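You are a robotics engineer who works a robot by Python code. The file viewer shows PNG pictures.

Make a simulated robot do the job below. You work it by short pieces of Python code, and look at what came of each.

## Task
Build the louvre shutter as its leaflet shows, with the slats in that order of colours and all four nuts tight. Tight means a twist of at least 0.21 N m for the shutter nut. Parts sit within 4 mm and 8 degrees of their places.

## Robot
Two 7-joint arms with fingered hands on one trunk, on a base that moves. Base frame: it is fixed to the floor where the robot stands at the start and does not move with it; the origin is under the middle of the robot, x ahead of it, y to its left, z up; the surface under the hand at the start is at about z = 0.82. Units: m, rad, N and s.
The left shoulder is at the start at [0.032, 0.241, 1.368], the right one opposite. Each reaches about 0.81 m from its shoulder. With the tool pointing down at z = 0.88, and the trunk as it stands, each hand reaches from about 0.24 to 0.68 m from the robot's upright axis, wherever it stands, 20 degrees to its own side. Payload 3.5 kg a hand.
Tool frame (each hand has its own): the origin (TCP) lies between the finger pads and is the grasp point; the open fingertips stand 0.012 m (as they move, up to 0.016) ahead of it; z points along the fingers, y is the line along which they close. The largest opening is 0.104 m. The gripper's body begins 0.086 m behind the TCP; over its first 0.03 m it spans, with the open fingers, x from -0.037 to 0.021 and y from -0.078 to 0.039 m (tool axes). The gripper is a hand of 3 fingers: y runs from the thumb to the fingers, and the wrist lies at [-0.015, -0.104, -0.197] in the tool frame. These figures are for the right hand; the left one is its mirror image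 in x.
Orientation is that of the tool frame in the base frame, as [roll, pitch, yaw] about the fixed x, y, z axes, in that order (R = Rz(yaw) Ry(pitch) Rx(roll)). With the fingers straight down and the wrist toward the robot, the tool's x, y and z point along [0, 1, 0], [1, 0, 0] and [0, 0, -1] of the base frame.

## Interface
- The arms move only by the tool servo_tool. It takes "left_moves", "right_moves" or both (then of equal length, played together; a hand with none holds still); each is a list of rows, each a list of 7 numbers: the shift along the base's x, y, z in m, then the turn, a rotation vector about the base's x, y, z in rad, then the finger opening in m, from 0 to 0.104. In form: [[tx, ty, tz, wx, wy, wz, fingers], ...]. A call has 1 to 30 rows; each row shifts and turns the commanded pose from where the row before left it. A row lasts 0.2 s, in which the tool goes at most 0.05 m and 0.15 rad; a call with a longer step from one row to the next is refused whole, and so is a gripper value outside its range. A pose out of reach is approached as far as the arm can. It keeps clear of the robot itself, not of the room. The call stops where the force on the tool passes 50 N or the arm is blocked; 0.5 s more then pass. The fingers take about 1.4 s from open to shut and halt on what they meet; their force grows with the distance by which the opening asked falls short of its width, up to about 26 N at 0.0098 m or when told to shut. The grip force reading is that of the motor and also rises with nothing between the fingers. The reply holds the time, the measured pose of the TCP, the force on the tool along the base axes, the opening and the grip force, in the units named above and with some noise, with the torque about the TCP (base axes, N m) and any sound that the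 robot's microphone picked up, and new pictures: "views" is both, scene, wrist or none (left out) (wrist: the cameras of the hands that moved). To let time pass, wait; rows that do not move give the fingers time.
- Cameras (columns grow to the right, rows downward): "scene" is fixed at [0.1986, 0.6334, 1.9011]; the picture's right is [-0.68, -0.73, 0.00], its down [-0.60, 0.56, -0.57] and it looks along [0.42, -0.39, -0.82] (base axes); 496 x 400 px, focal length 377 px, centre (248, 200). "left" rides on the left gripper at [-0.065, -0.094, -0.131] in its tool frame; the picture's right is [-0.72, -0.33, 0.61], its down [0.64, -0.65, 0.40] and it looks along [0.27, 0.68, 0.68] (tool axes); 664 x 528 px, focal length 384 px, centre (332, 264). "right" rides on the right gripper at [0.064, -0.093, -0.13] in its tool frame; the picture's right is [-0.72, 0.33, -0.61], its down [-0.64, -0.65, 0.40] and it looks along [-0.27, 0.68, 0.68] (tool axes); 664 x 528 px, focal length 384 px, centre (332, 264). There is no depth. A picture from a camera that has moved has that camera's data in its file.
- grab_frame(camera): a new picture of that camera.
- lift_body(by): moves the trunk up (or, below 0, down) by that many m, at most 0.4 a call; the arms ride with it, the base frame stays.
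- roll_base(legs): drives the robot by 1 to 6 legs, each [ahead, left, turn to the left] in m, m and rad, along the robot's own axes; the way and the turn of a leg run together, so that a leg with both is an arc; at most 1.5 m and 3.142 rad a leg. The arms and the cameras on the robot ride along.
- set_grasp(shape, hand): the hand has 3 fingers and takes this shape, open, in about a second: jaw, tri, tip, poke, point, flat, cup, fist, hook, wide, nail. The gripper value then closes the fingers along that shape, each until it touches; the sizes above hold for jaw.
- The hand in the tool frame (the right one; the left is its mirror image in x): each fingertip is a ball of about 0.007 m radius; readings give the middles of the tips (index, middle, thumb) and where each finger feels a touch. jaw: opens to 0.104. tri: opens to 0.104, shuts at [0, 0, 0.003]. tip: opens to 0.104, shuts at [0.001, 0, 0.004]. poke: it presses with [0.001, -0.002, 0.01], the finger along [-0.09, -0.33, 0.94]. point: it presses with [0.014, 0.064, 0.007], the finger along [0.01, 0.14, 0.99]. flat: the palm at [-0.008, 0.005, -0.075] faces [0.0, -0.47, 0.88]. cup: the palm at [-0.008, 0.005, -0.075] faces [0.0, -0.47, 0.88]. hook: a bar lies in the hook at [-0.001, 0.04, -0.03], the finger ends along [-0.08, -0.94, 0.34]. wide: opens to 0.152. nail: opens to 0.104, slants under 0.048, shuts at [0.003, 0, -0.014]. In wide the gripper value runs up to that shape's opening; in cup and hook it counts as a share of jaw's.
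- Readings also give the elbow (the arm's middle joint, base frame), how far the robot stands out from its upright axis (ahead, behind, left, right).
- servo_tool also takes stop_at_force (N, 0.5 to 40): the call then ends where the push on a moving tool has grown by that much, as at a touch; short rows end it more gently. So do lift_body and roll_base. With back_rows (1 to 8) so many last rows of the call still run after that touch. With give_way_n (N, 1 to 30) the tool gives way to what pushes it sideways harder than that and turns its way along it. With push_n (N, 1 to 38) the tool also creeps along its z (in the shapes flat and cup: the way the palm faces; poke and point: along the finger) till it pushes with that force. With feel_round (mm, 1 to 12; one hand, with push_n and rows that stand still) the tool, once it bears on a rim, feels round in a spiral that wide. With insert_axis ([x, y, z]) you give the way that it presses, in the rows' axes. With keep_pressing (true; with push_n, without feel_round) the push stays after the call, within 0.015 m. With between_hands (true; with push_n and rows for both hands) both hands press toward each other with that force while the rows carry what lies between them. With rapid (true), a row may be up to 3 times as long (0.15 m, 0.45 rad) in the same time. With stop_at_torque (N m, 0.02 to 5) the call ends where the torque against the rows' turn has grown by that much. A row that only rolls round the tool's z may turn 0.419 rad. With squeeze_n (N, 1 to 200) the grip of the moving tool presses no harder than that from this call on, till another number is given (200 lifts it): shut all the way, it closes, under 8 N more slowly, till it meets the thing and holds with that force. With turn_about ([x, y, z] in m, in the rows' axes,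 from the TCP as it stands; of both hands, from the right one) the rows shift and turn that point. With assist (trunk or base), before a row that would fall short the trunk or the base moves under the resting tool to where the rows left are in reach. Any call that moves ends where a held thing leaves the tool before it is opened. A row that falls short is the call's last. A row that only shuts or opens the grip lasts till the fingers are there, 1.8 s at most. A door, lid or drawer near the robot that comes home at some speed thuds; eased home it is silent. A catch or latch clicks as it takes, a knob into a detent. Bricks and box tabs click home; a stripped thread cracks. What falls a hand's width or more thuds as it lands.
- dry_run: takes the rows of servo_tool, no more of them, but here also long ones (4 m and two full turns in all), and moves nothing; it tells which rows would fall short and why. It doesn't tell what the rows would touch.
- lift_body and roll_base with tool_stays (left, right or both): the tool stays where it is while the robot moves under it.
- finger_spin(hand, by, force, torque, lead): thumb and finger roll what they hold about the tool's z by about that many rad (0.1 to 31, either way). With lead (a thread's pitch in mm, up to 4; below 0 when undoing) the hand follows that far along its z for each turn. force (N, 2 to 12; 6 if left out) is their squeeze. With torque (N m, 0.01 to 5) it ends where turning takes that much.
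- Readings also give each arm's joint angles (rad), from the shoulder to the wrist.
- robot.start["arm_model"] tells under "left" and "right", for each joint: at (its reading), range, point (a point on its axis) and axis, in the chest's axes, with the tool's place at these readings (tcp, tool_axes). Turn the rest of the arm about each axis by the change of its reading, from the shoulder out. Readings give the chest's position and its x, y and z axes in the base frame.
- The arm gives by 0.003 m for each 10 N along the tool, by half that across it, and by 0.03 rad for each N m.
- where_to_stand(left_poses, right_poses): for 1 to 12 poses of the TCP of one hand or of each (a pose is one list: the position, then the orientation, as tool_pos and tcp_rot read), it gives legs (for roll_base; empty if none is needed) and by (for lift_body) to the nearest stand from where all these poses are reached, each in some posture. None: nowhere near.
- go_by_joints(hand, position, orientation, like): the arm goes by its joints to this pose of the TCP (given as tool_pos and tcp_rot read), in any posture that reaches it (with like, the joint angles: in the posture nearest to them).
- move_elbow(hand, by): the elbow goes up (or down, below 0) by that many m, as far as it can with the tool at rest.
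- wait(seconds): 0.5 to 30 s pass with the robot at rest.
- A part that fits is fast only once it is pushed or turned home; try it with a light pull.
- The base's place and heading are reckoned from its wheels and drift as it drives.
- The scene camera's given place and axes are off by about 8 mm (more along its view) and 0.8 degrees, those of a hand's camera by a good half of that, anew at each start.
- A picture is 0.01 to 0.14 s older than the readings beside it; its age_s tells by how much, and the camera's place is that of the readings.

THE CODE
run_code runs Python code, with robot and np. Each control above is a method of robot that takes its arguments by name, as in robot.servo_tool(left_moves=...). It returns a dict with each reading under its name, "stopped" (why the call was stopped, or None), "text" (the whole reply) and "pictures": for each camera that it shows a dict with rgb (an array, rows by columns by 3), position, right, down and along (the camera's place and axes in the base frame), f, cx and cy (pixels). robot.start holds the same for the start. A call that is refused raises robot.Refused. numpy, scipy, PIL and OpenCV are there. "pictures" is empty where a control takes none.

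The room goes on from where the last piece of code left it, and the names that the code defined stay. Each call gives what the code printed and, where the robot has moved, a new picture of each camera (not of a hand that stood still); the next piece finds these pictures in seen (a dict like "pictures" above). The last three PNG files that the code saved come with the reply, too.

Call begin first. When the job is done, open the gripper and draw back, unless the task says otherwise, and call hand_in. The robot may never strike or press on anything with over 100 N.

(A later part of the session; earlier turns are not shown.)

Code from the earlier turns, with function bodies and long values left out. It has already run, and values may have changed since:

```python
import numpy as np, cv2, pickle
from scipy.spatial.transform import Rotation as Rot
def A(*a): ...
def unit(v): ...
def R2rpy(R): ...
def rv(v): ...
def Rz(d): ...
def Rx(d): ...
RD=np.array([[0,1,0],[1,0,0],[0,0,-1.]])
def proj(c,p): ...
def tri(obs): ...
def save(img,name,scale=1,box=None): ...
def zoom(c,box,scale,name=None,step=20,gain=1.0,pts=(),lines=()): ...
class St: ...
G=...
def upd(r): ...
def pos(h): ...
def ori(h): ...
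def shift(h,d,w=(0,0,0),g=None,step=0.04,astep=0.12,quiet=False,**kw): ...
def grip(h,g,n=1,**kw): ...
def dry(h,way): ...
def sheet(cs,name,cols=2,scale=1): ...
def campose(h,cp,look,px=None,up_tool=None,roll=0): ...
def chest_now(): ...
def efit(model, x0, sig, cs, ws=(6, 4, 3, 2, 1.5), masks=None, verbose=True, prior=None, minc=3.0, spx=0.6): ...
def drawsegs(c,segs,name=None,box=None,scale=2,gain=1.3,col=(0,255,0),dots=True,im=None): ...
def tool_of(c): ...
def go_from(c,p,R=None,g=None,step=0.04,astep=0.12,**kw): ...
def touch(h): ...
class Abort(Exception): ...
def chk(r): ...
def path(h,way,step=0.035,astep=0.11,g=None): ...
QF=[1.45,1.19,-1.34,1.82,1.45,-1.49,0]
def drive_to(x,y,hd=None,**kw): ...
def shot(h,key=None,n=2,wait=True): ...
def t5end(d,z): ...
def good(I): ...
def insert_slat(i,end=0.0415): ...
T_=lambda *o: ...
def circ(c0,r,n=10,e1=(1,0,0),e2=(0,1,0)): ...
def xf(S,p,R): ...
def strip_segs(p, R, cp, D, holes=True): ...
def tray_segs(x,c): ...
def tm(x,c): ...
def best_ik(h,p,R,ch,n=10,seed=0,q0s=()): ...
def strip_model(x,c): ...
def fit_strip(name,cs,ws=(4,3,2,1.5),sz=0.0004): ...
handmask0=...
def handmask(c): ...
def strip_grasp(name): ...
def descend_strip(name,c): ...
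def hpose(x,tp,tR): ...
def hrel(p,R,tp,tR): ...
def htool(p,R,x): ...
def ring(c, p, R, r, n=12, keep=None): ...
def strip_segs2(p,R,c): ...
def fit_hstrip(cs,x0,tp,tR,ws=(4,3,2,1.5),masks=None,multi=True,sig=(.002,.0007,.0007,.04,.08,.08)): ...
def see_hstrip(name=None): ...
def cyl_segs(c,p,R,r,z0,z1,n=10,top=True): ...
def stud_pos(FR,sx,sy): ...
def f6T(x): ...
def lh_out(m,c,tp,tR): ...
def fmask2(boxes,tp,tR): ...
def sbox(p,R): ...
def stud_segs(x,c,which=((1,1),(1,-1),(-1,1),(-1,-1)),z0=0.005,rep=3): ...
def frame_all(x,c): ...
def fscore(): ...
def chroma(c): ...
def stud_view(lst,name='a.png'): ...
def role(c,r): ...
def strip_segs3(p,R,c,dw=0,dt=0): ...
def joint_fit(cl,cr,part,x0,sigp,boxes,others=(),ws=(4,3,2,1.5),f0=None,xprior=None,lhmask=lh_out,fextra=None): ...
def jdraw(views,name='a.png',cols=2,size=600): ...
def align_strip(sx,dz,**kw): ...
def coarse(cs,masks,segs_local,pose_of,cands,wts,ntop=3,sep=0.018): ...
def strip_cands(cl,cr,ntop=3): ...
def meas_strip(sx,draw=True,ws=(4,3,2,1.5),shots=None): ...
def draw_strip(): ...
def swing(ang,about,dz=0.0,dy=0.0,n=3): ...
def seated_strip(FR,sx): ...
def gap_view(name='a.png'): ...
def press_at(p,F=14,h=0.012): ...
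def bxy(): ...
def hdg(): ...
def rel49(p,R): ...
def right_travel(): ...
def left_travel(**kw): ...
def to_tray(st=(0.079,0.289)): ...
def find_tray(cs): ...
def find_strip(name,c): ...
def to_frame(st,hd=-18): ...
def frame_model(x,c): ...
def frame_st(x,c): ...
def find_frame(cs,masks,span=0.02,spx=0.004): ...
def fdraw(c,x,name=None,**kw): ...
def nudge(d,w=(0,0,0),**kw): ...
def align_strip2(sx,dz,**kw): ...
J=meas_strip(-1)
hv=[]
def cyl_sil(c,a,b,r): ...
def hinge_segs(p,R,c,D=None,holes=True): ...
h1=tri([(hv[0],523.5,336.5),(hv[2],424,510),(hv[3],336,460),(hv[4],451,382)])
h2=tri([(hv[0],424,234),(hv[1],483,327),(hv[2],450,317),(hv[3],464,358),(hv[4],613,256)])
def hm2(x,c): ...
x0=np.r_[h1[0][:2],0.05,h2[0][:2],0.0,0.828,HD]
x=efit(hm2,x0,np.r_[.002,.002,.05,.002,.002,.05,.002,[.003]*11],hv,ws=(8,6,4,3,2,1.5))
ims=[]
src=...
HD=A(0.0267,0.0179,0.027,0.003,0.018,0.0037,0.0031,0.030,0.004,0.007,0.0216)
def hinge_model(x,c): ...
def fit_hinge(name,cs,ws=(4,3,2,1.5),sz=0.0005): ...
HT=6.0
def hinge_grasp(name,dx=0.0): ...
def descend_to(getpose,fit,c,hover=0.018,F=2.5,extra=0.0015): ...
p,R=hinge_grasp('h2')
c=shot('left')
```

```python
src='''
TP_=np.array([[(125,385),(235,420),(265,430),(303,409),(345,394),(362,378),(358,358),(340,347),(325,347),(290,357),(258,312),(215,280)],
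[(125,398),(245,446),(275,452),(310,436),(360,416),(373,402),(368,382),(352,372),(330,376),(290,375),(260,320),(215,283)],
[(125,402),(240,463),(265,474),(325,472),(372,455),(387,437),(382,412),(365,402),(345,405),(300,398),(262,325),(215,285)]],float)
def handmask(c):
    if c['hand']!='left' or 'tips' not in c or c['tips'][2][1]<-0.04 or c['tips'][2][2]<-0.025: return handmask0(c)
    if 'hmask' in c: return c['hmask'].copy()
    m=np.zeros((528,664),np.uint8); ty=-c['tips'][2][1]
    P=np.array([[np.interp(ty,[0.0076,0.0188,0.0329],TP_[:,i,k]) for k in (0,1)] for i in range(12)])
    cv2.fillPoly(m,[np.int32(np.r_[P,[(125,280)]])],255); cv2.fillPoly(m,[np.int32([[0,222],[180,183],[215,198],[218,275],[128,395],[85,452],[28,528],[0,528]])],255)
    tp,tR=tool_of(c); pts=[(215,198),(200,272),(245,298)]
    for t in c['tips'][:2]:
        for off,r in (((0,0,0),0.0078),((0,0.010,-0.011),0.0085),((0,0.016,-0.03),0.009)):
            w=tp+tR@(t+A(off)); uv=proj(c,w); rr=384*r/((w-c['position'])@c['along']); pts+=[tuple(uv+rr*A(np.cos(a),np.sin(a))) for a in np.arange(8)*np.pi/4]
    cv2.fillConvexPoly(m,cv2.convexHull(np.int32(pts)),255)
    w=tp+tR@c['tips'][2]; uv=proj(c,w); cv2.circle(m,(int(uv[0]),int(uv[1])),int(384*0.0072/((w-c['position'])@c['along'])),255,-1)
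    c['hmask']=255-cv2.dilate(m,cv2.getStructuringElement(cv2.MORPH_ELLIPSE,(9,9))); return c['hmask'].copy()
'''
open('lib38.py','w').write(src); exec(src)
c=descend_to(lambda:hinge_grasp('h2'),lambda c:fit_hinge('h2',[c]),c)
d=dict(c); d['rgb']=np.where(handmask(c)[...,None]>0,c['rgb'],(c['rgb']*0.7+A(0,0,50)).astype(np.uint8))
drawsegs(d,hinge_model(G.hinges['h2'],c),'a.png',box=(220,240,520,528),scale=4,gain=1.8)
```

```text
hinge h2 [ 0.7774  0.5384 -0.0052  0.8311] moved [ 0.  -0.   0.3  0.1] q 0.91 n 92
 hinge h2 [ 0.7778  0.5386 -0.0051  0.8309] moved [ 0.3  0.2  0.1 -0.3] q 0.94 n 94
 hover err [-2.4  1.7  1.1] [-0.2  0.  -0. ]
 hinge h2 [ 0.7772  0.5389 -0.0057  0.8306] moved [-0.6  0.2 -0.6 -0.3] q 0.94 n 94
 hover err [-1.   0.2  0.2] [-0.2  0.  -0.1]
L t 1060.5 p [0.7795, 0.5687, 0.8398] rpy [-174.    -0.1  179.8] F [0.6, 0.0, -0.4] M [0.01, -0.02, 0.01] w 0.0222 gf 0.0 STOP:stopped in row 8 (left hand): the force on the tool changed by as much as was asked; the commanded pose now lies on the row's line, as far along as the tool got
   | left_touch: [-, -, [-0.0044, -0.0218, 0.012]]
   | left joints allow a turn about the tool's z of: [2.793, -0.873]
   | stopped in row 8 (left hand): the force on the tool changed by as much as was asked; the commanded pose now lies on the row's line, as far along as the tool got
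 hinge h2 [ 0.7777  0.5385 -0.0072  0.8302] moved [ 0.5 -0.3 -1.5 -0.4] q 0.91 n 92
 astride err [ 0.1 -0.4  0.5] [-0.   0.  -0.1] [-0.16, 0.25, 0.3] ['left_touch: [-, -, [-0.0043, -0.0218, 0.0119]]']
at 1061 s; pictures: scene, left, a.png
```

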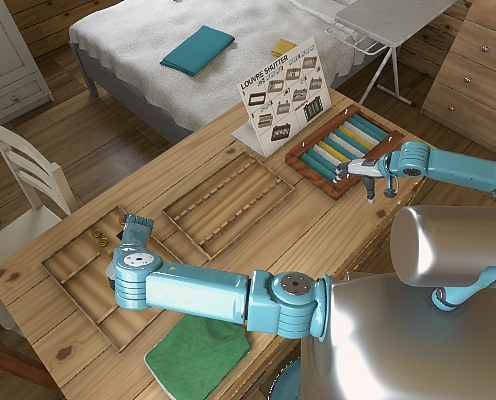

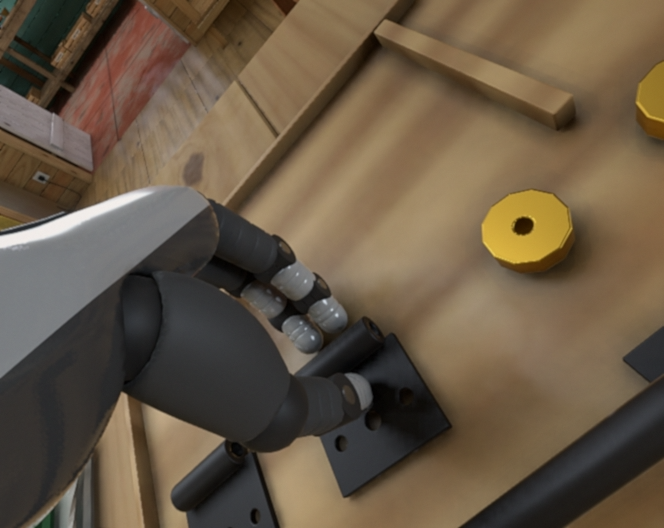

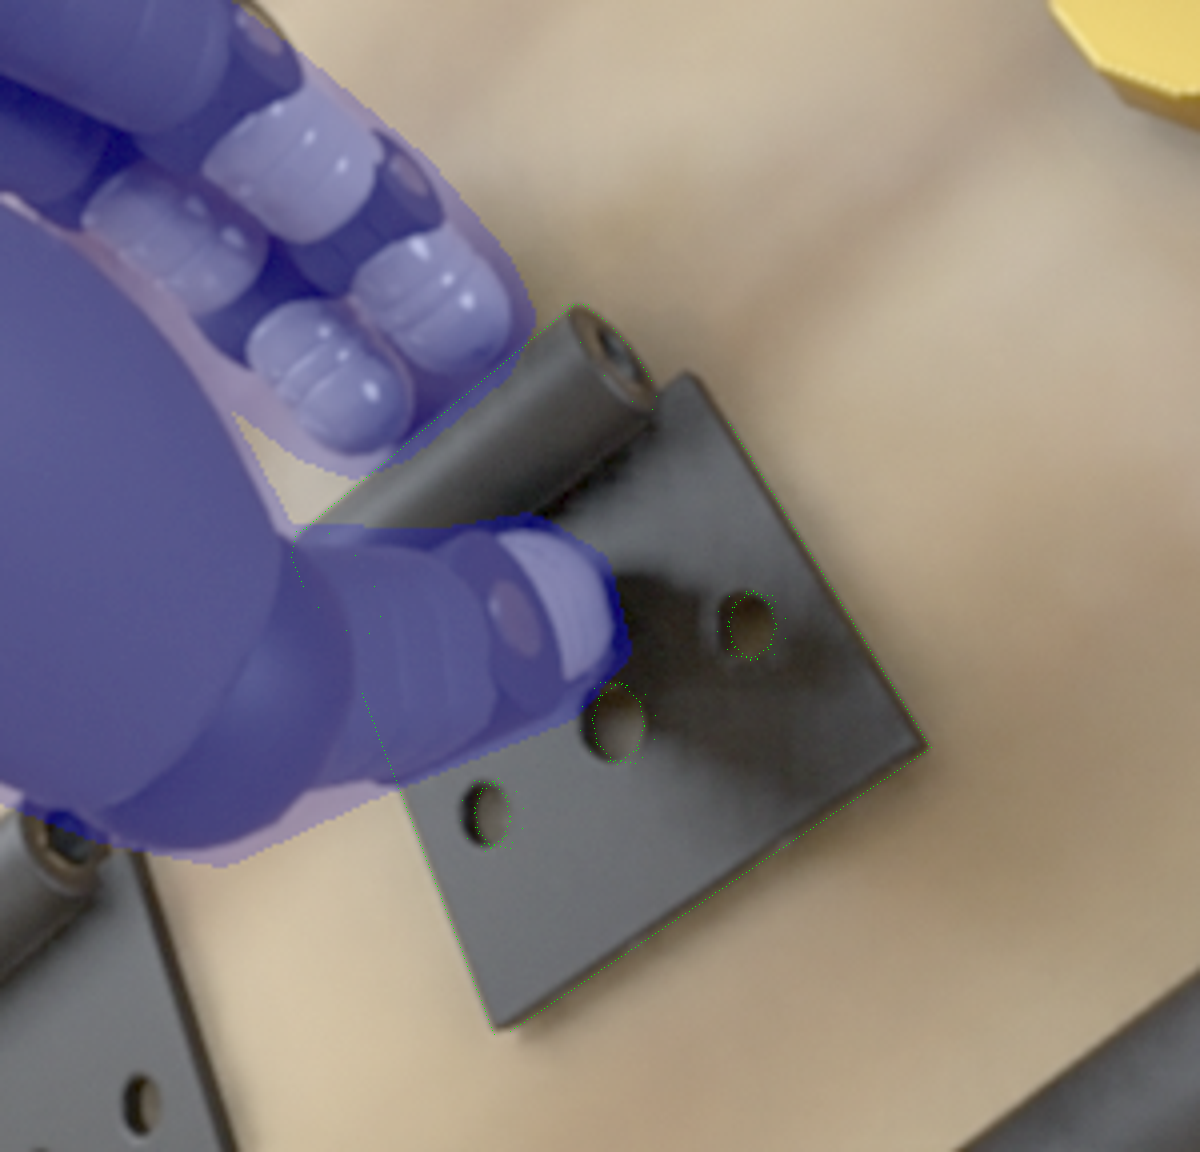

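```python
src='''
R180=Rz(180)
def gpose(x,tp,tR):
    p,R=hpose(x,tp,tR); return p,R@R180
def see_hinge(name=None,sig=(.002,.002,.002,.1,.06,.06)):
    c=shot('left'); tp,tR=tool_of(c); best=None
    p0,R0=gpose(G.xg,tp,tR); B=p0+R0@A(0,HD[7],HD[8])
    for a in (0,0.06,-0.06,0.14,-0.14):
        Q=rv(R0[:,0]*a); x0=hrel(B+Q@(p0-B),Q@R0@R180,tp,tR)
        x=efit(lambda x,cc:hinge_segs(*gpose(x,tp,tR),cc),x0,sig,[c],ws=(7,5,3,2,1.5),verbose=False); s=fscore()
        if best is None or s[0]>best[0][0]+2: best=(s,x)
    G.xg=x=best[1]; G.cl=c; p,R=gpose(x,tp,tR)
    print(G.r['t'],'held',np.round(x[:3]*1000,1),np.round(np.degrees(x[3:]),1),'s %d q %.2f n %d'%best[0],'z %.4f'%p[2],'up',R[:,2].round(3),'gf',G.r['left_finger_force'],'Fz',G.r['left_mean force'][2],touch('left'))
    if name: drawsegs(c,hinge_segs(p,R,c),name,box=(220,240,520,528),scale=3,gain=1.8)
'''
open('lib39.py','w').write(src); exec(src)
s=G.hinges['h2']; G.xg=hrel(s[[0,1,3]],rv([0,0,s[2]])@R180,*tool_of(c))
grip('left',0.0,1,squeeze_n=12); see_hinge('a.png')
chk(shift('left',[0,0,0.007],step=0.002,stop_at_force=5,quiet=True))
for k in range(4): see_hinge('b.png')
```

```text
L t 1062.0 p [0.7787, 0.5672, 0.8403] rpy [-173.8   -0.2  179.7] F [0.3, -0.2, 2.8] M [-0.01, 0.03, 0.03] w 0.0085 gf 12.0 
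   | left_mean force: [0.4, -0.17, 2.22]
   | left_touch: [[-0.0062, 0.0082, 0.0063], [0.011, 0.0077, 0.0071], [-0.0009, -0.0093, 0.0067]]
   | right_mean force: [0.1, -0.3, -0.05]
   | left joints allow a turn about the tool's z of: [2.793, -0.873]
1062.5 held [  1.1 -28.2  14.5] [-4.8  1.2 -0.3] s 70 q 0.89 n 80 z 0.8291 up [0.025 0.024 0.999] gf 5.5 Fz 2.37 ['left_touch: [[-0.0058, 0.007, 0.0058], [0.0108, 0.0081, 0.006], [0.0003, -0.0059, 0.0049]]']
1064.3 held [ -0.2 -29.4  16.7] [-7.  -2.6  1.9] s 70 q 0.83 n 82 z 0.8331 up [-0.043 -0.012  0.999] gf 4.3 Fz 1.06 ['left_touch: [[-0.0054, 0.005, 0.0076], -, [-0.0006, -0.0034, 0.0068]]']
1064.8 held [  1.3 -28.1  21. ] [-5.4  1.3  1. ] s 72 q 0.88 n 82 z 0.8287 up [0.027 0.014 1.   ] gf 5.3 Fz 1.58 ['left_touch: [[-0.0064, 0.0053, 0.0084], -, [-0.0012, -0.0027, 0.0072]]']
1065.3 held [  1.4 -28.   21.2] [-5.7  1.6  1. ] s 75 q 0.88 n 88 z 0.8284 up [0.031 0.009 0.999] gf 4.8 Fz 1.17 ['left_touch: [[-0.0057, 0.0051, 0.0086], -, [-0.0011, -0.0026, 0.0069]]']
1065.8 held [  1.4 -28.   21.3] [-5.8  1.7  1. ] s 73 q 0.88 n 84 z 0.8283 up [0.033 0.009 0.999] gf 5.3 Fz 1.46 ['left_touch: [[-0.0059, 0.0048, 0.0082], -, [-0.001, -0.003, 0.0079]]']
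at 1066 s; pictures: scene, left, a.png, b.png
```

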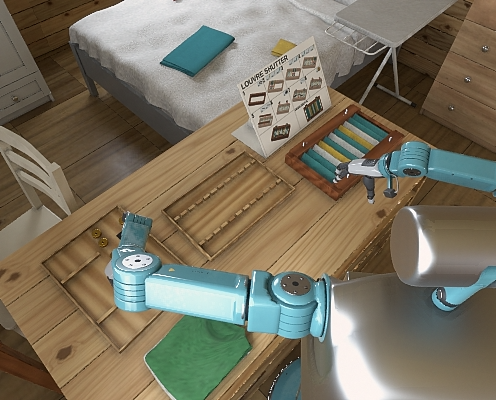

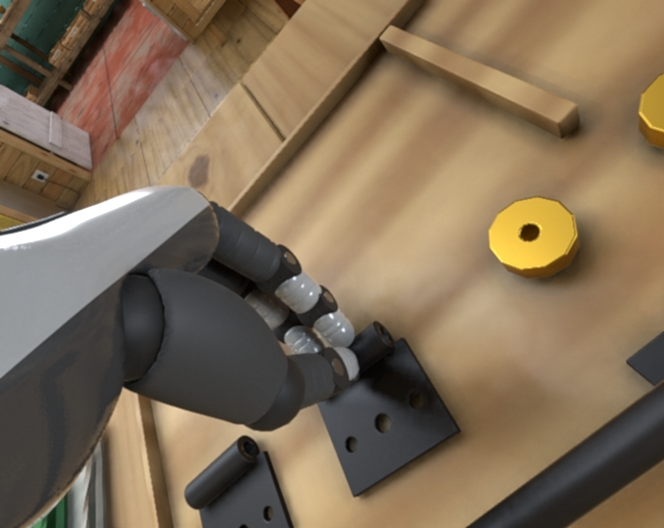

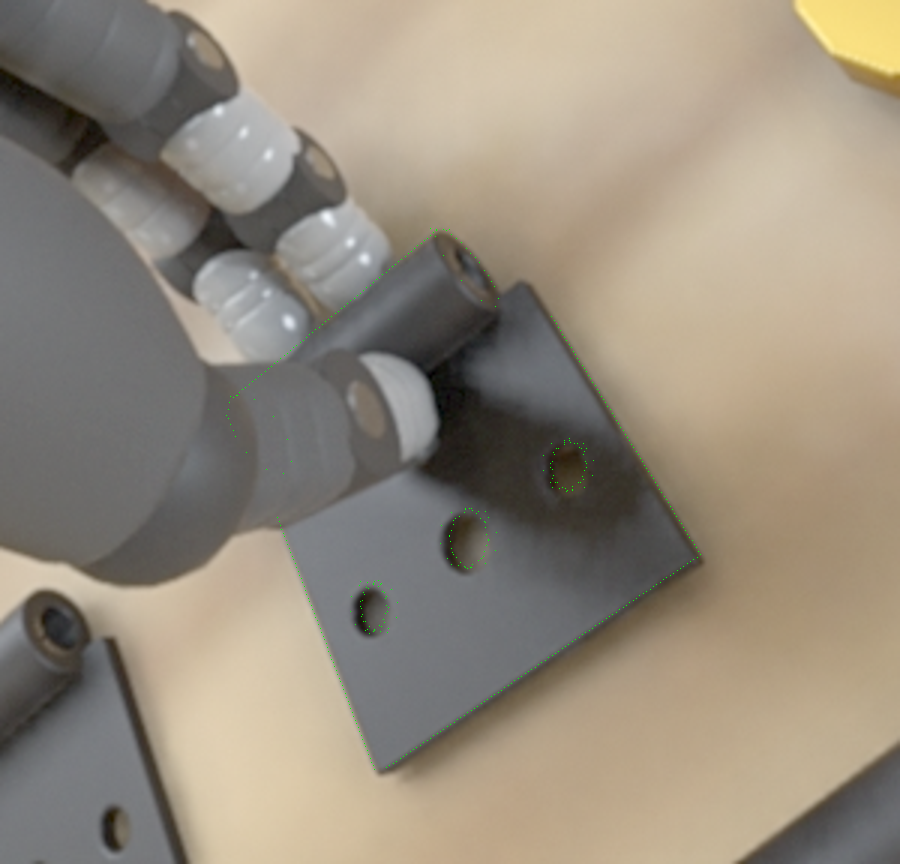

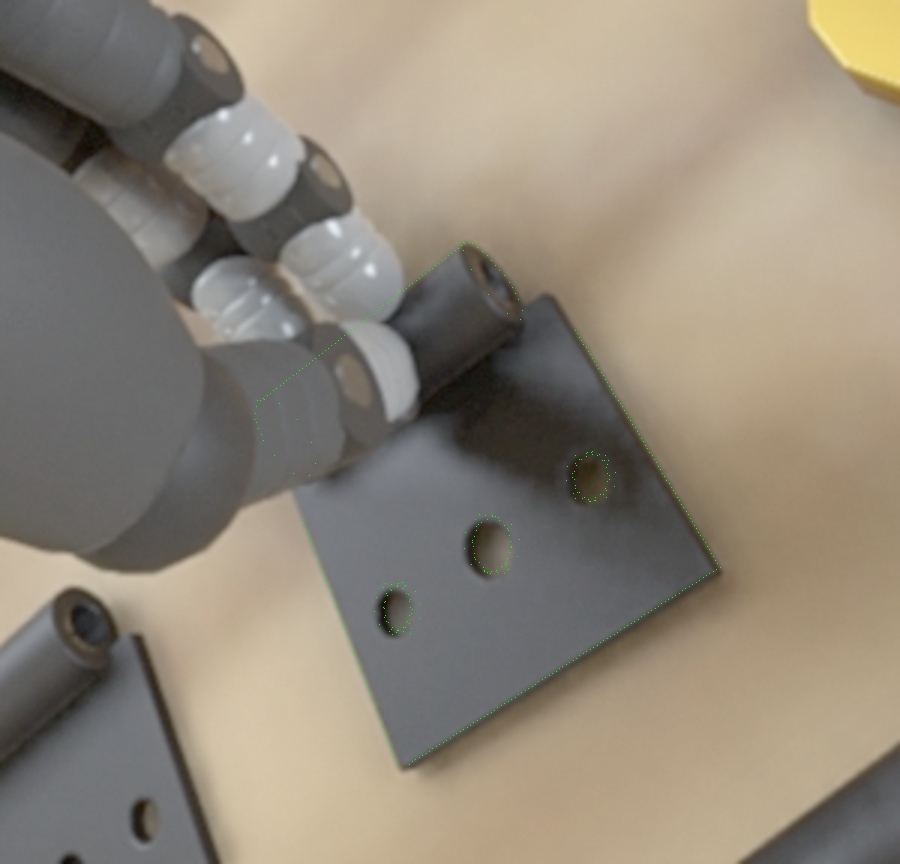

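```python
grip('left',0.022,1,quiet=True); chk(shift('left',[0,0,0.06],step=0.015,quiet=True))
r=upd(robot.set_grasp(shape='nail',hand='left')); G.grip['left']=0.104
pr,Rr=campose('right',[0.50,0.33,1.0],pos('left'),px=(250,170)); print(pr)
o=best_ik('right',pr,Rr,chest_now(),n=0,q0s=[G.r['right_joint angles']]); print(o)
ims=[]
for g in (0.06,0.048,0.04,0.03,0.022,0.012):
    grip('left',g,1,quiet=True); c=shot('left'); print(g,G.r['left_gripper_width'],G.r['left_fingertips']); ims.append(np.array(zoom(c,(160,200,460,500),1.5,step=0,gain=1.3)))
save(np.vstack([np.hstack(ims[:3]),np.hstack(ims[3:])]),'a.png')
```

```text
[0.6527 0.3699 0.9288]
[]
0.06 0.0606 [[-0.0003, 0.0367, -0.0047], [0.0086, -0.0039, -0.0475], [-0.0005, -0.0383, -0.0055]]
0.048 0.0477 [[-0.0012, 0.0309, -0.0138], [0.0086, -0.0039, -0.0475], [-0.0006, -0.0307, -0.0144]]
0.04 0.0407 [[-0.0015, 0.0273, -0.0136], [0.0086, -0.0039, -0.0475], [-0.0012, -0.0282, -0.0155]]
0.03 0.031 [[-0.0012, 0.0215, -0.0138], [0.0086, -0.0039, -0.0475], [-0.0019, -0.0232, -0.0145]]
0.022 0.0218 [[-0.0018, 0.0176, -0.013], [0.0086, -0.0039, -0.0475], [-0.0022, -0.0188, -0.0152]]
0.012 0.0122 [[-0.0027, 0.0136, -0.0131], [0.0092, -0.0035, -0.047], [-0.0023, -0.0137, -0.0153]]
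at 1080 s; pictures: scene, left, a.png
```

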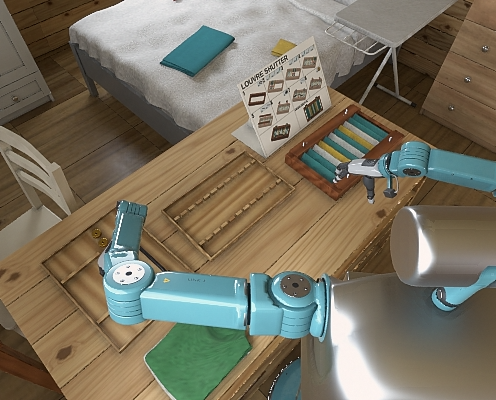

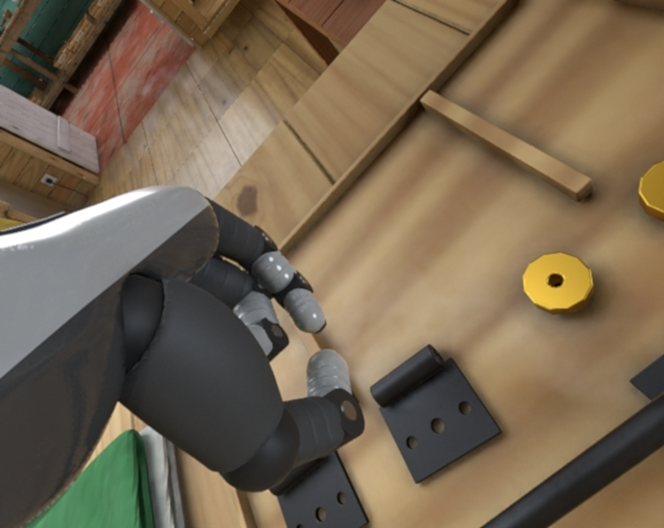

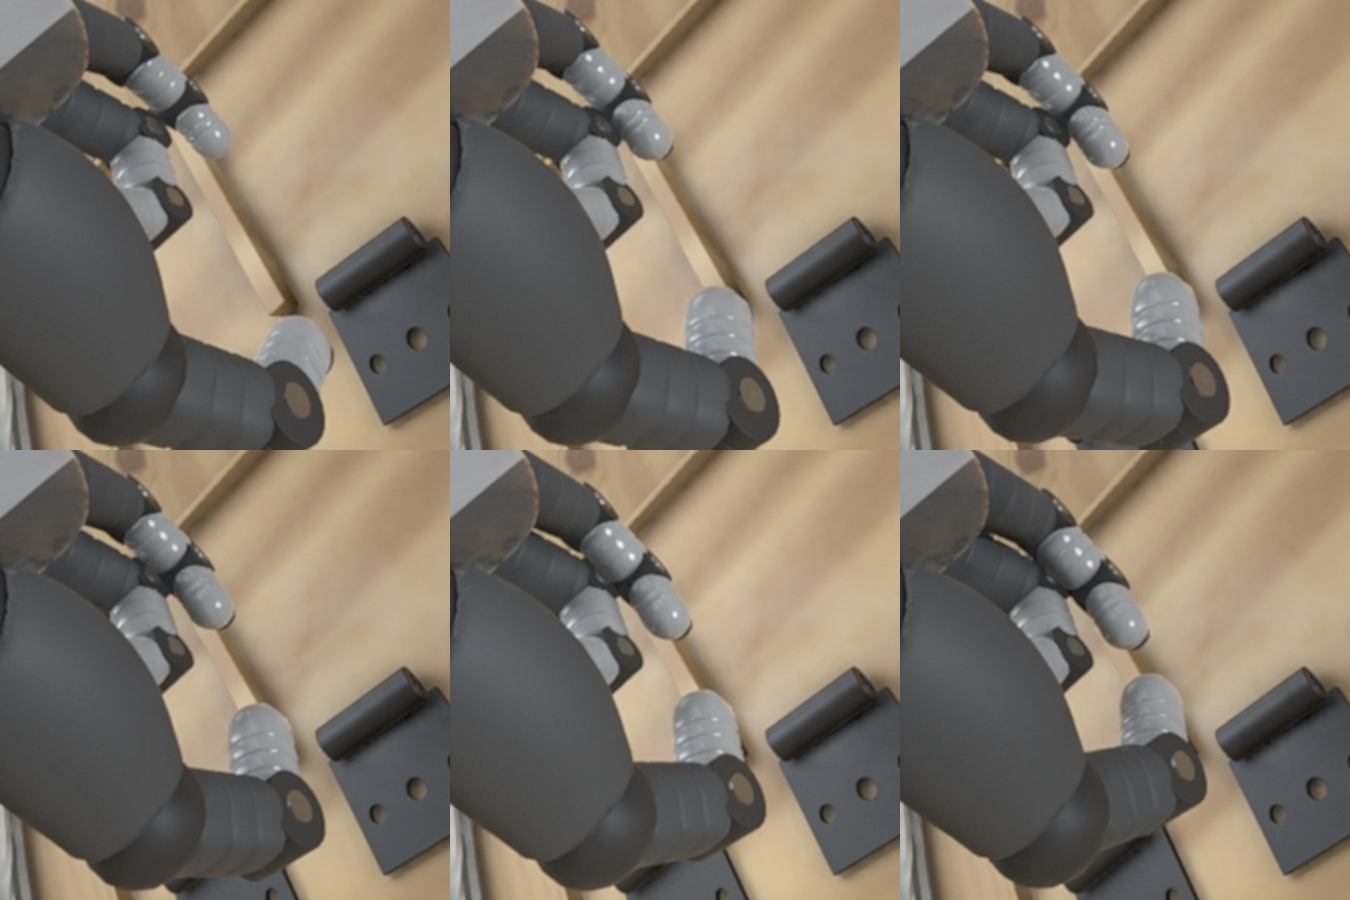

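```python
r=upd(robot.set_grasp(shape='tip',hand='left')); G.grip['left']=0.104
src='''
def hinge_grasp(name,dy=0.0):
    s=G.hinges[name]; Rh=rv([0,0,s[2]]); R=Rh@RD
    return s[[0,1,3]]+Rh@A(0,HD[7]+dy,0.0065)-R@A(-0.0007,-0.0005,0.0033),R
'''
open('lib40.py','w').write(src); exec(src)
G.hinges['h2'][3]=0.8305
p,R=hinge_grasp('h2')
path('left',[(p+[0,0,0.07],Rz(45)@RD),(p+[0,0,0.055],R)],g=0.052,step=0.025)
c=shot('left'); fit_hinge('h2',[c],ws=(7,5,3,2,1.5)); print(G.r['left_fingertips'],G.r['left_joint angles'])
c=descend_to(lambda:hinge_grasp('h2'),lambda c:fit_hinge('h2',[c]),c)
d=dict(c); d['rgb']=np.where(handmask(c)[...,None]>0,c['rgb'],(c['rgb']*0.7+A(0,0,50)).astype(np.uint8))
drawsegs(d,hinge_model(G.hinges['h2'],c),'a.png',box=(220,220,520,508),scale=4,gain=1.8)
```

```text
hinge h2 [ 0.7761  0.5381 -0.0269  0.83  ] moved [ -1.6  -0.4 -19.7  -0.5] q 0.95 n 93
[[-0.0003, 0.0332, 0.0042], [0.0092, -0.0035, -0.047], [-0.0002, -0.0336, 0.0033]] [1.124, 1.972, -1.796, 1.679, 0.859, -0.36, 1.246]
 hinge h2 [ 0.7761  0.5381 -0.0269  0.8299] moved [ 0.1  0.   0.  -0.1] q 0.95 n 93
 hinge h2 [ 0.7765  0.5378 -0.0289  0.8302] moved [ 0.4 -0.4 -2.   0.3] q 0.96 n 93
 hover err [ 0.3 -0.3  0.1] [-0.1  0.  -0.2]
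 hinge h2 [ 0.7768  0.5375 -0.0297  0.8303] moved [ 0.3 -0.2 -0.8  0.1] q 0.92 n 97
 astride err [-0.2  0.5  2.1] [-0.1 -0.  -0.3] [0.2, -0.33, 0.15] ['left_touch: [-, -, [0.0063, -0.039, -0.0001]]']
at 1089 s; pictures: scene, left, a.png
```

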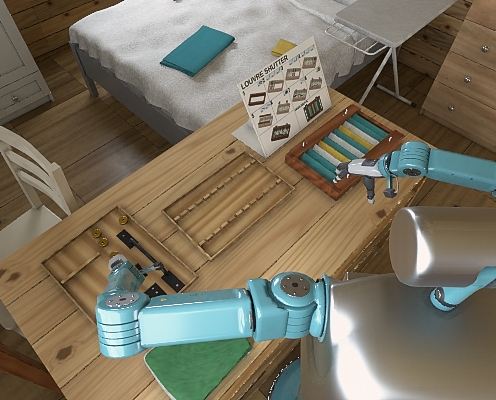

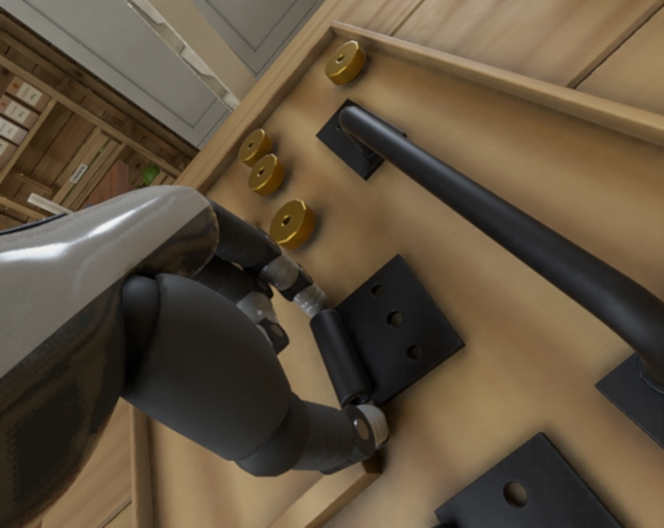

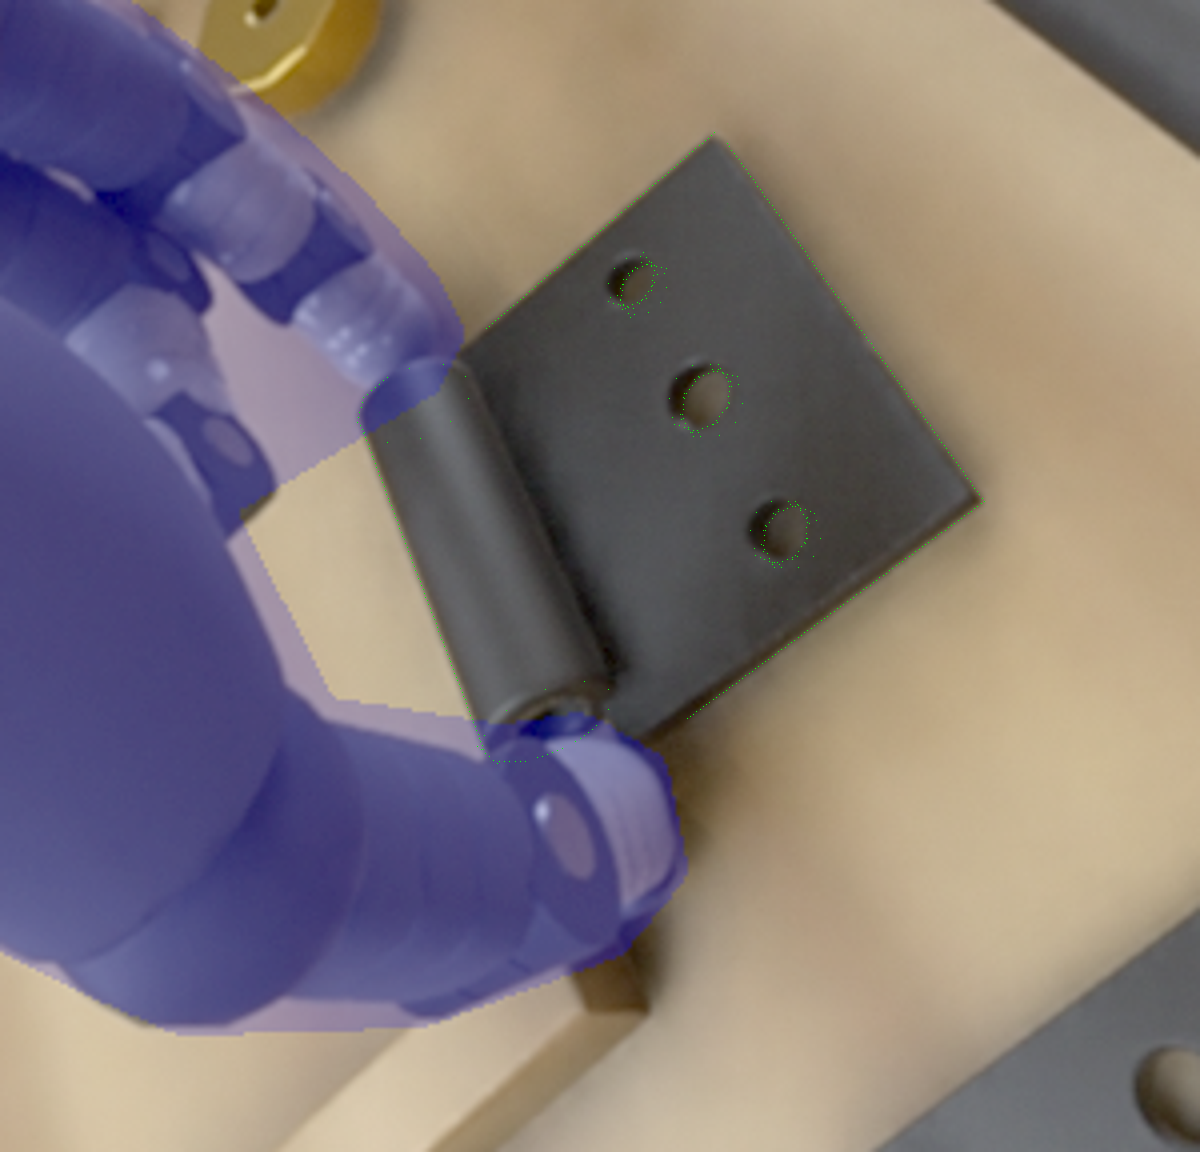

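```python
src='''
HF=RD.T@np.eye(3)      # hinge axes in the tool frame when held level
def gpose(x,tp,tR): return tp+tR@x[:3],tR@rv(x[3:6])@HF
def grel(p,R,tp,tR): return np.r_[tR.T@(p-tp),Rot.from_matrix(tR.T@R@HF.T).as_rotvec()]
def gtool(p,R,x):
    tR=R@HF.T@rv(x[3:6]).T; return p-tR@x[:3],tR
def see_hinge(name=None,sig=(.002,.002,.002,.06,.1,.06),angs=(0,0.07,-0.07,0.16,-0.16)):
    c=shot('left'); tp,tR=tool_of(c); best=None
    p0,R0=gpose(G.xg,tp,tR); B=p0+R0@A(0,HD[7],HD[8])
    for a in angs:
        Q=rv(R0[:,0]*a); x0=grel(B+Q@(p0-B),Q@R0,tp,tR)
        x=efit(lambda x,cc:hinge_segs(*gpose(x,tp,tR),cc),x0,sig,[c],ws=(7,5,3,2,1.5),verbose=False); s=fscore()
        if best is None or s[0]>best[0][0]+2: best=(s,x)
    G.xg=x=best[1]; G.cl=c; p,R=gpose(x,tp,tR)
    print(G.r['t'],'held',np.round(x[:3]*1000,1),np.round(np.degrees(x[3:]),1),'s %d q %.2f n %d'%best[0],'z %.4f'%p[2],'up',R[:,2].round(3),'gf',G.r['left_finger_force'],'Fz',G.r['left_mean force'][2],touch('left'))
    if name: drawsegs(c,hinge_segs(p,R,c),name,box=(220,200,520,488),scale=3,gain=1.8)
'''
open('lib41.py','w').write(src); exec(src)
s=G.hinges['h2']; G.xg=grel(s[[0,1,3]],rv([0,0,s[2]]),*tool_of(c))
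grip('left',0.0,1,squeeze_n=20); see_hinge('a.png')
chk(shift('left',[0,0,0.008],step=0.002,stop_at_force=5,quiet=True))
for k in range(4): see_hinge('b.png')
```

```text
L t 1090.2 p [0.7781, 0.5678, 0.8384] rpy [179.8   0.   88.6] F [0.3, 0.0, 0.2] M [0.01, -0.03, 0.02] w 0.0379 gf 11.9 
   | left_mean force: [-0.26, 0.03, 0.37]
   | left_touch: [[-0.0004, 0.0232, 0.0039], -, [0.0007, -0.023, 0.0022]]
   | right_mean force: [-0.02, -0.17, 0.04]
   | left joints allow a turn about the tool's z of: [1.396, -2.443]
1090.7 held [-30.6  -1.3   7.1] [ 0.3  0.5 -0.1] s 81 q 0.90 n 93 z 0.8307 up [ 0.003 -0.008  1.   ] gf 9.1 Fz 0.02 ['left_touch: [[-0.0005, 0.0222, 0.0033], -, [-0.0001, -0.0231, 0.0018]]']
1092.5 held [-29.9  -1.2  10.8] [ 0.8  8.5 -0.1] s 74 q 0.84 n 88 z 0.8345 up [ 0.008 -0.148  0.989] gf 19.9 Fz -0.87 ['left_touch: [[-0.0007, 0.0219, 0.0029], -, [0.0005, -0.0229, 0.0017]]']
1093.1 held [-29.6  -0.9  10.7] [ 0.6  8.8 -0.7] s 74 q 0.82 n 89 z 0.8346 up [ 0.006 -0.153  0.988] gf 19.6 Fz -0.89 ['left_touch: [[0.0006, 0.0221, 0.0022], -, [-0.0007, -0.0226, 0.0017]]']
1093.6 held [-29.6  -1.   10.6] [ 0.7  8.6 -0.6] s 75 q 0.85 n 89 z 0.8347 up [ 0.007 -0.15   0.989] gf 20.6 Fz -0.93 ['left_touch: [[-0.0004, 0.0226, 0.0018], -, [0.0005, -0.0232, 0.0015]]']
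1094.1 held [-29.6  -0.9  10.7] [ 0.6  8.8 -0.7] s 76 q 0.87 n 89 z 0.8346 up [ 0.006 -0.153  0.988] gf 19.5 Fz -0.97 ['left_touch: [[0.0, 0.0217, 0.0017], -, [-0.0006, -0.0232, 0.0012]]']
at 1094 s; pictures: scene, left, a.png, b.png
```

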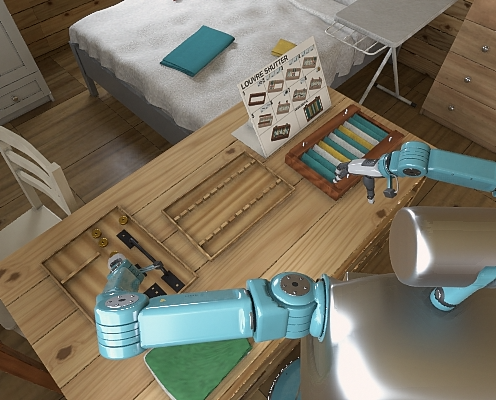

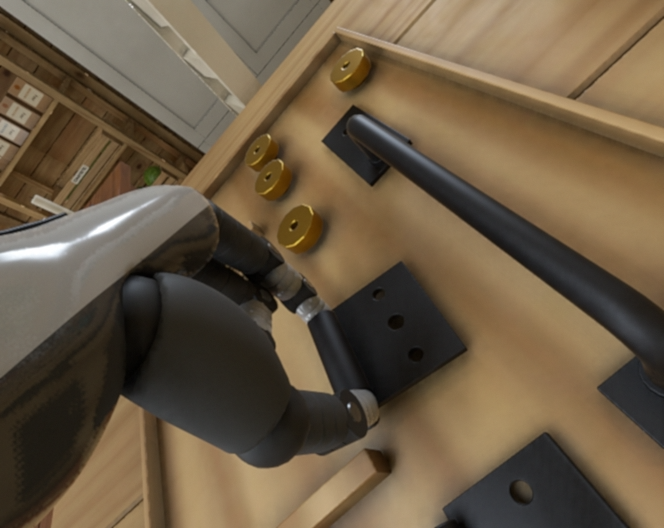

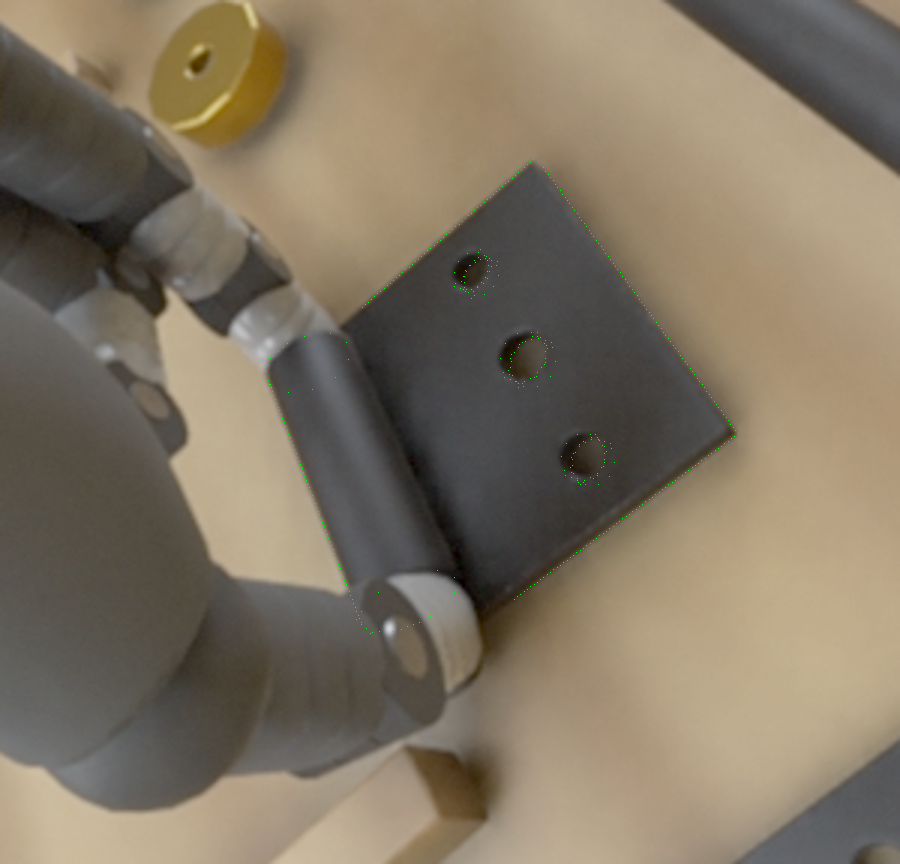

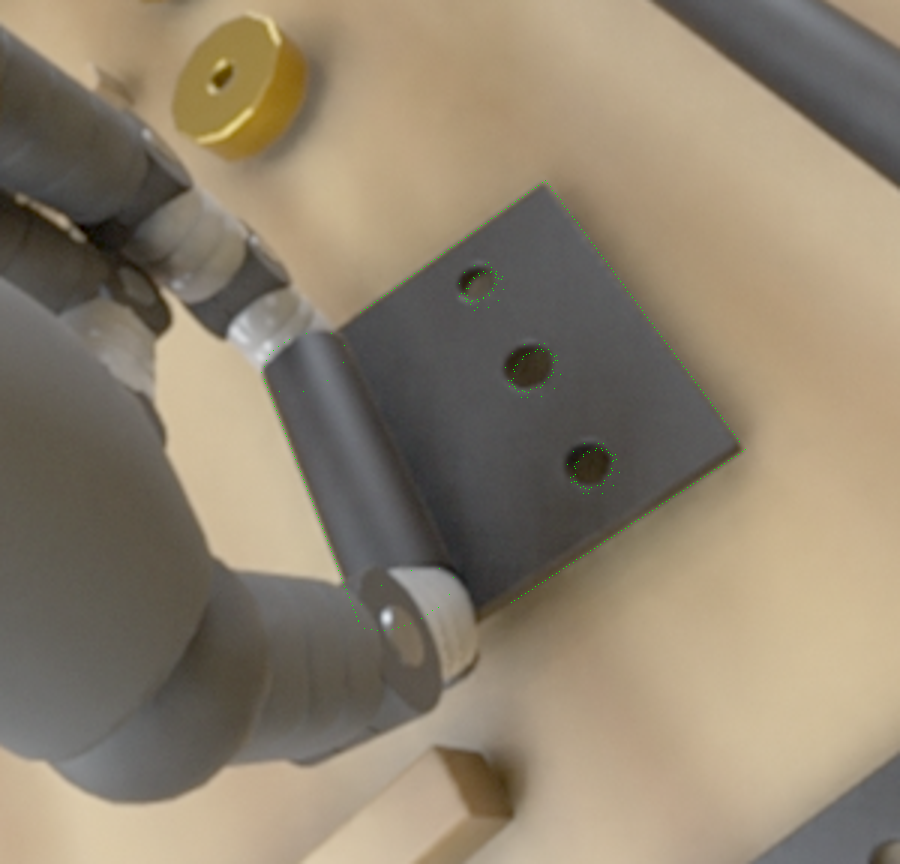

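```python
chk(shift('left',[0,0,0.008],step=0.002,stop_at_force=5,quiet=True))
for k in range(4): see_hinge('b.png')
```

```text
1095.6 held [-29.2  -0.6  11.5] [-0.1  9.  -0.6] s 85 q 0.95 n 92 z 0.8421 up [-0.007 -0.155  0.988] gf 19.6 Fz -1.31 ['left_touch: [[0.0003, 0.0222, 0.0019], -, [0.0, -0.023, 0.0021]]']
1096.2 held [-29.2  -0.6  11.5] [-0.1  8.9 -0.6] s 84 q 0.95 n 91 z 0.8421 up [-0.007 -0.155  0.988] gf 19.4 Fz -1.14 ['left_touch: [[-0.0003, 0.0217, 0.0019], -, [-0.0008, -0.0219, 0.0016]]']
1096.7 held [-29.2  -0.6  11.5] [-0.1  9.  -0.6] s 84 q 0.93 n 92 z 0.8421 up [-0.008 -0.156  0.988] gf 19.7 Fz -1.28 ['left_touch: [[-0.0001, 0.0217, 0.0021], -, [0.0002, -0.0236, 0.0022]]']
1097.2 held [-29.2  -0.6  11.5] [-0.1  8.9 -0.6] s 84 q 0.95 n 91 z 0.8421 up [-0.007 -0.155  0.988] gf 19.8 Fz -0.95 ['left_touch: [[0.0003, 0.0218, 0.0027], -, [-0.0002, -0.0235, 0.0022]]']
at 1097 s; pictures: scene, left, b.png
```

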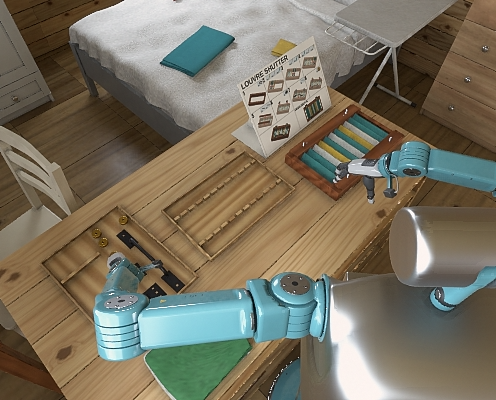

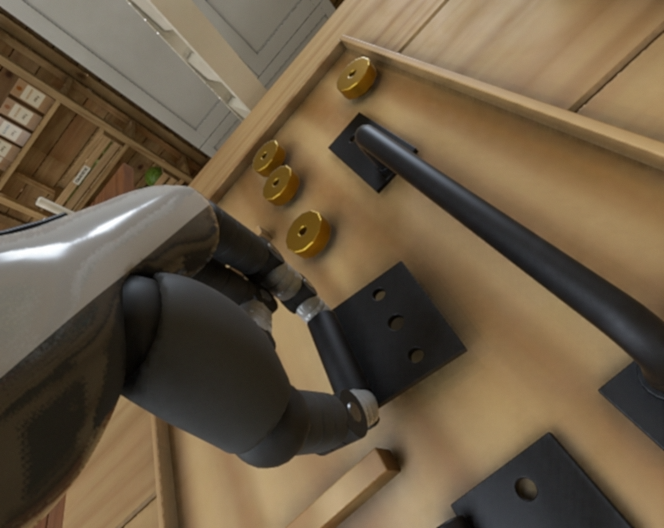

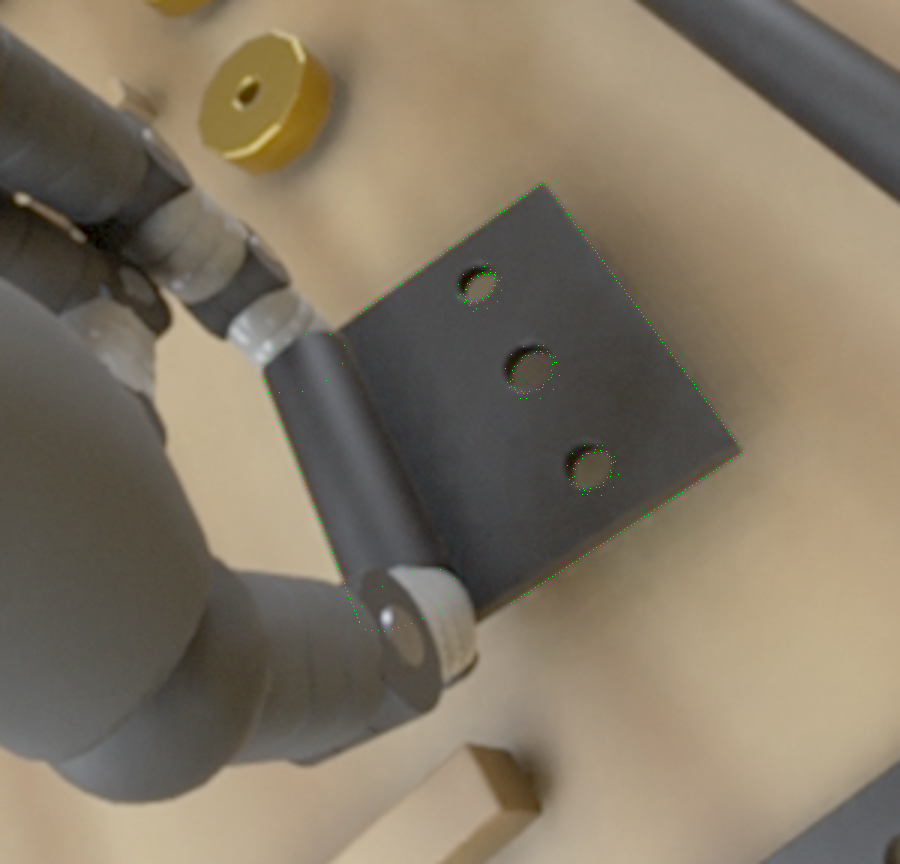

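```python
G.xg0=G.xg.copy()
chk(shift('left',[0,0,0.04],step=0.008,quiet=True))
path('left',[(pos('left')+[0,0,0.07],ori('left')),([0.74,0.48,0.97],RD)],step=0.018,astep=0.05)
see_hinge()
drive_to(0.088,-0.19)
see_hinge()
src='''
def hinge_target(FR,sy,dz):
    p,R=stud_pos(FR,1,sy); return p+R@A(0,0,dz),R@Rz(-90)
'''
open('lib42.py','w').write(src); exec(src)
pt,Rt=gtool(*hinge_target(G.FR,1,0.075),G.xg); print(pt,np.degrees(R2rpy(Rt)))
r=dry('left',[([0.72,-0.10,0.97],Rz(-45)@RD),(pt,Rt),(pt-[0,0,0.06],Rt)])
print(best_ik('left',pt-[0,0,0.06],Rt,chest_now(),n=0,q0s=[G.r['left_joint angles'],QF]))
```

```text
1101.4 held [-28.7  -1.   11.8] [0.  9.6 0.3] s 84 q 0.95 n 93 z 0.9586 up [ 0.    -0.163  0.987] gf 20.7 Fz -1.26 ['left_touch: [[0.0005, 0.0223, 0.0028], -, [0.0013, -0.0229, 0.0018]]']
base [0.0922, -0.1887, -0.859] chest [0.1146, -0.2139, 1.2303] lean 6.2 travel [-0.324, 0.43] out [0.547, 0.24, 0.665, 0.358]
1104.9 held [-29.   -0.4  11.8] [ 0.   9.5 -0.6] s 85 q 0.96 n 91 z 0.9581 up [ 0.003 -0.163  0.987] gf 20.3 Fz -1.06 ['left_touch: [[-0.0002, 0.022, 0.0015], -, [0.0011, -0.0232, 0.0011]]']
[ 0.7844 -0.1927  0.9482] [179.9112   9.4788  -0.821 ]
every row is in reach
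left fingertips at the last pose, as now bent (base frame): [[0.783, -0.216, 0.885], [0.802, -0.189, 0.945], [0.783, -0.166, 0.885]]
[(np.float64(0.7098454138238317), array([ 0.7217,  1.131 , -0.5624,  0.9492,  1.8885, -1.2973, -1.1586]), array([0.58  , 0.0216, 1.1255])), (np.float64(0.696470142574215), array([ 0.7062,  1.1198, -0.5218,  0.9492,  1.8613, -1.3107, -1.1542]), array([0.5792, 0.0208, 1.1225]))]
at 1105 s; pictures: scene, right, left
```

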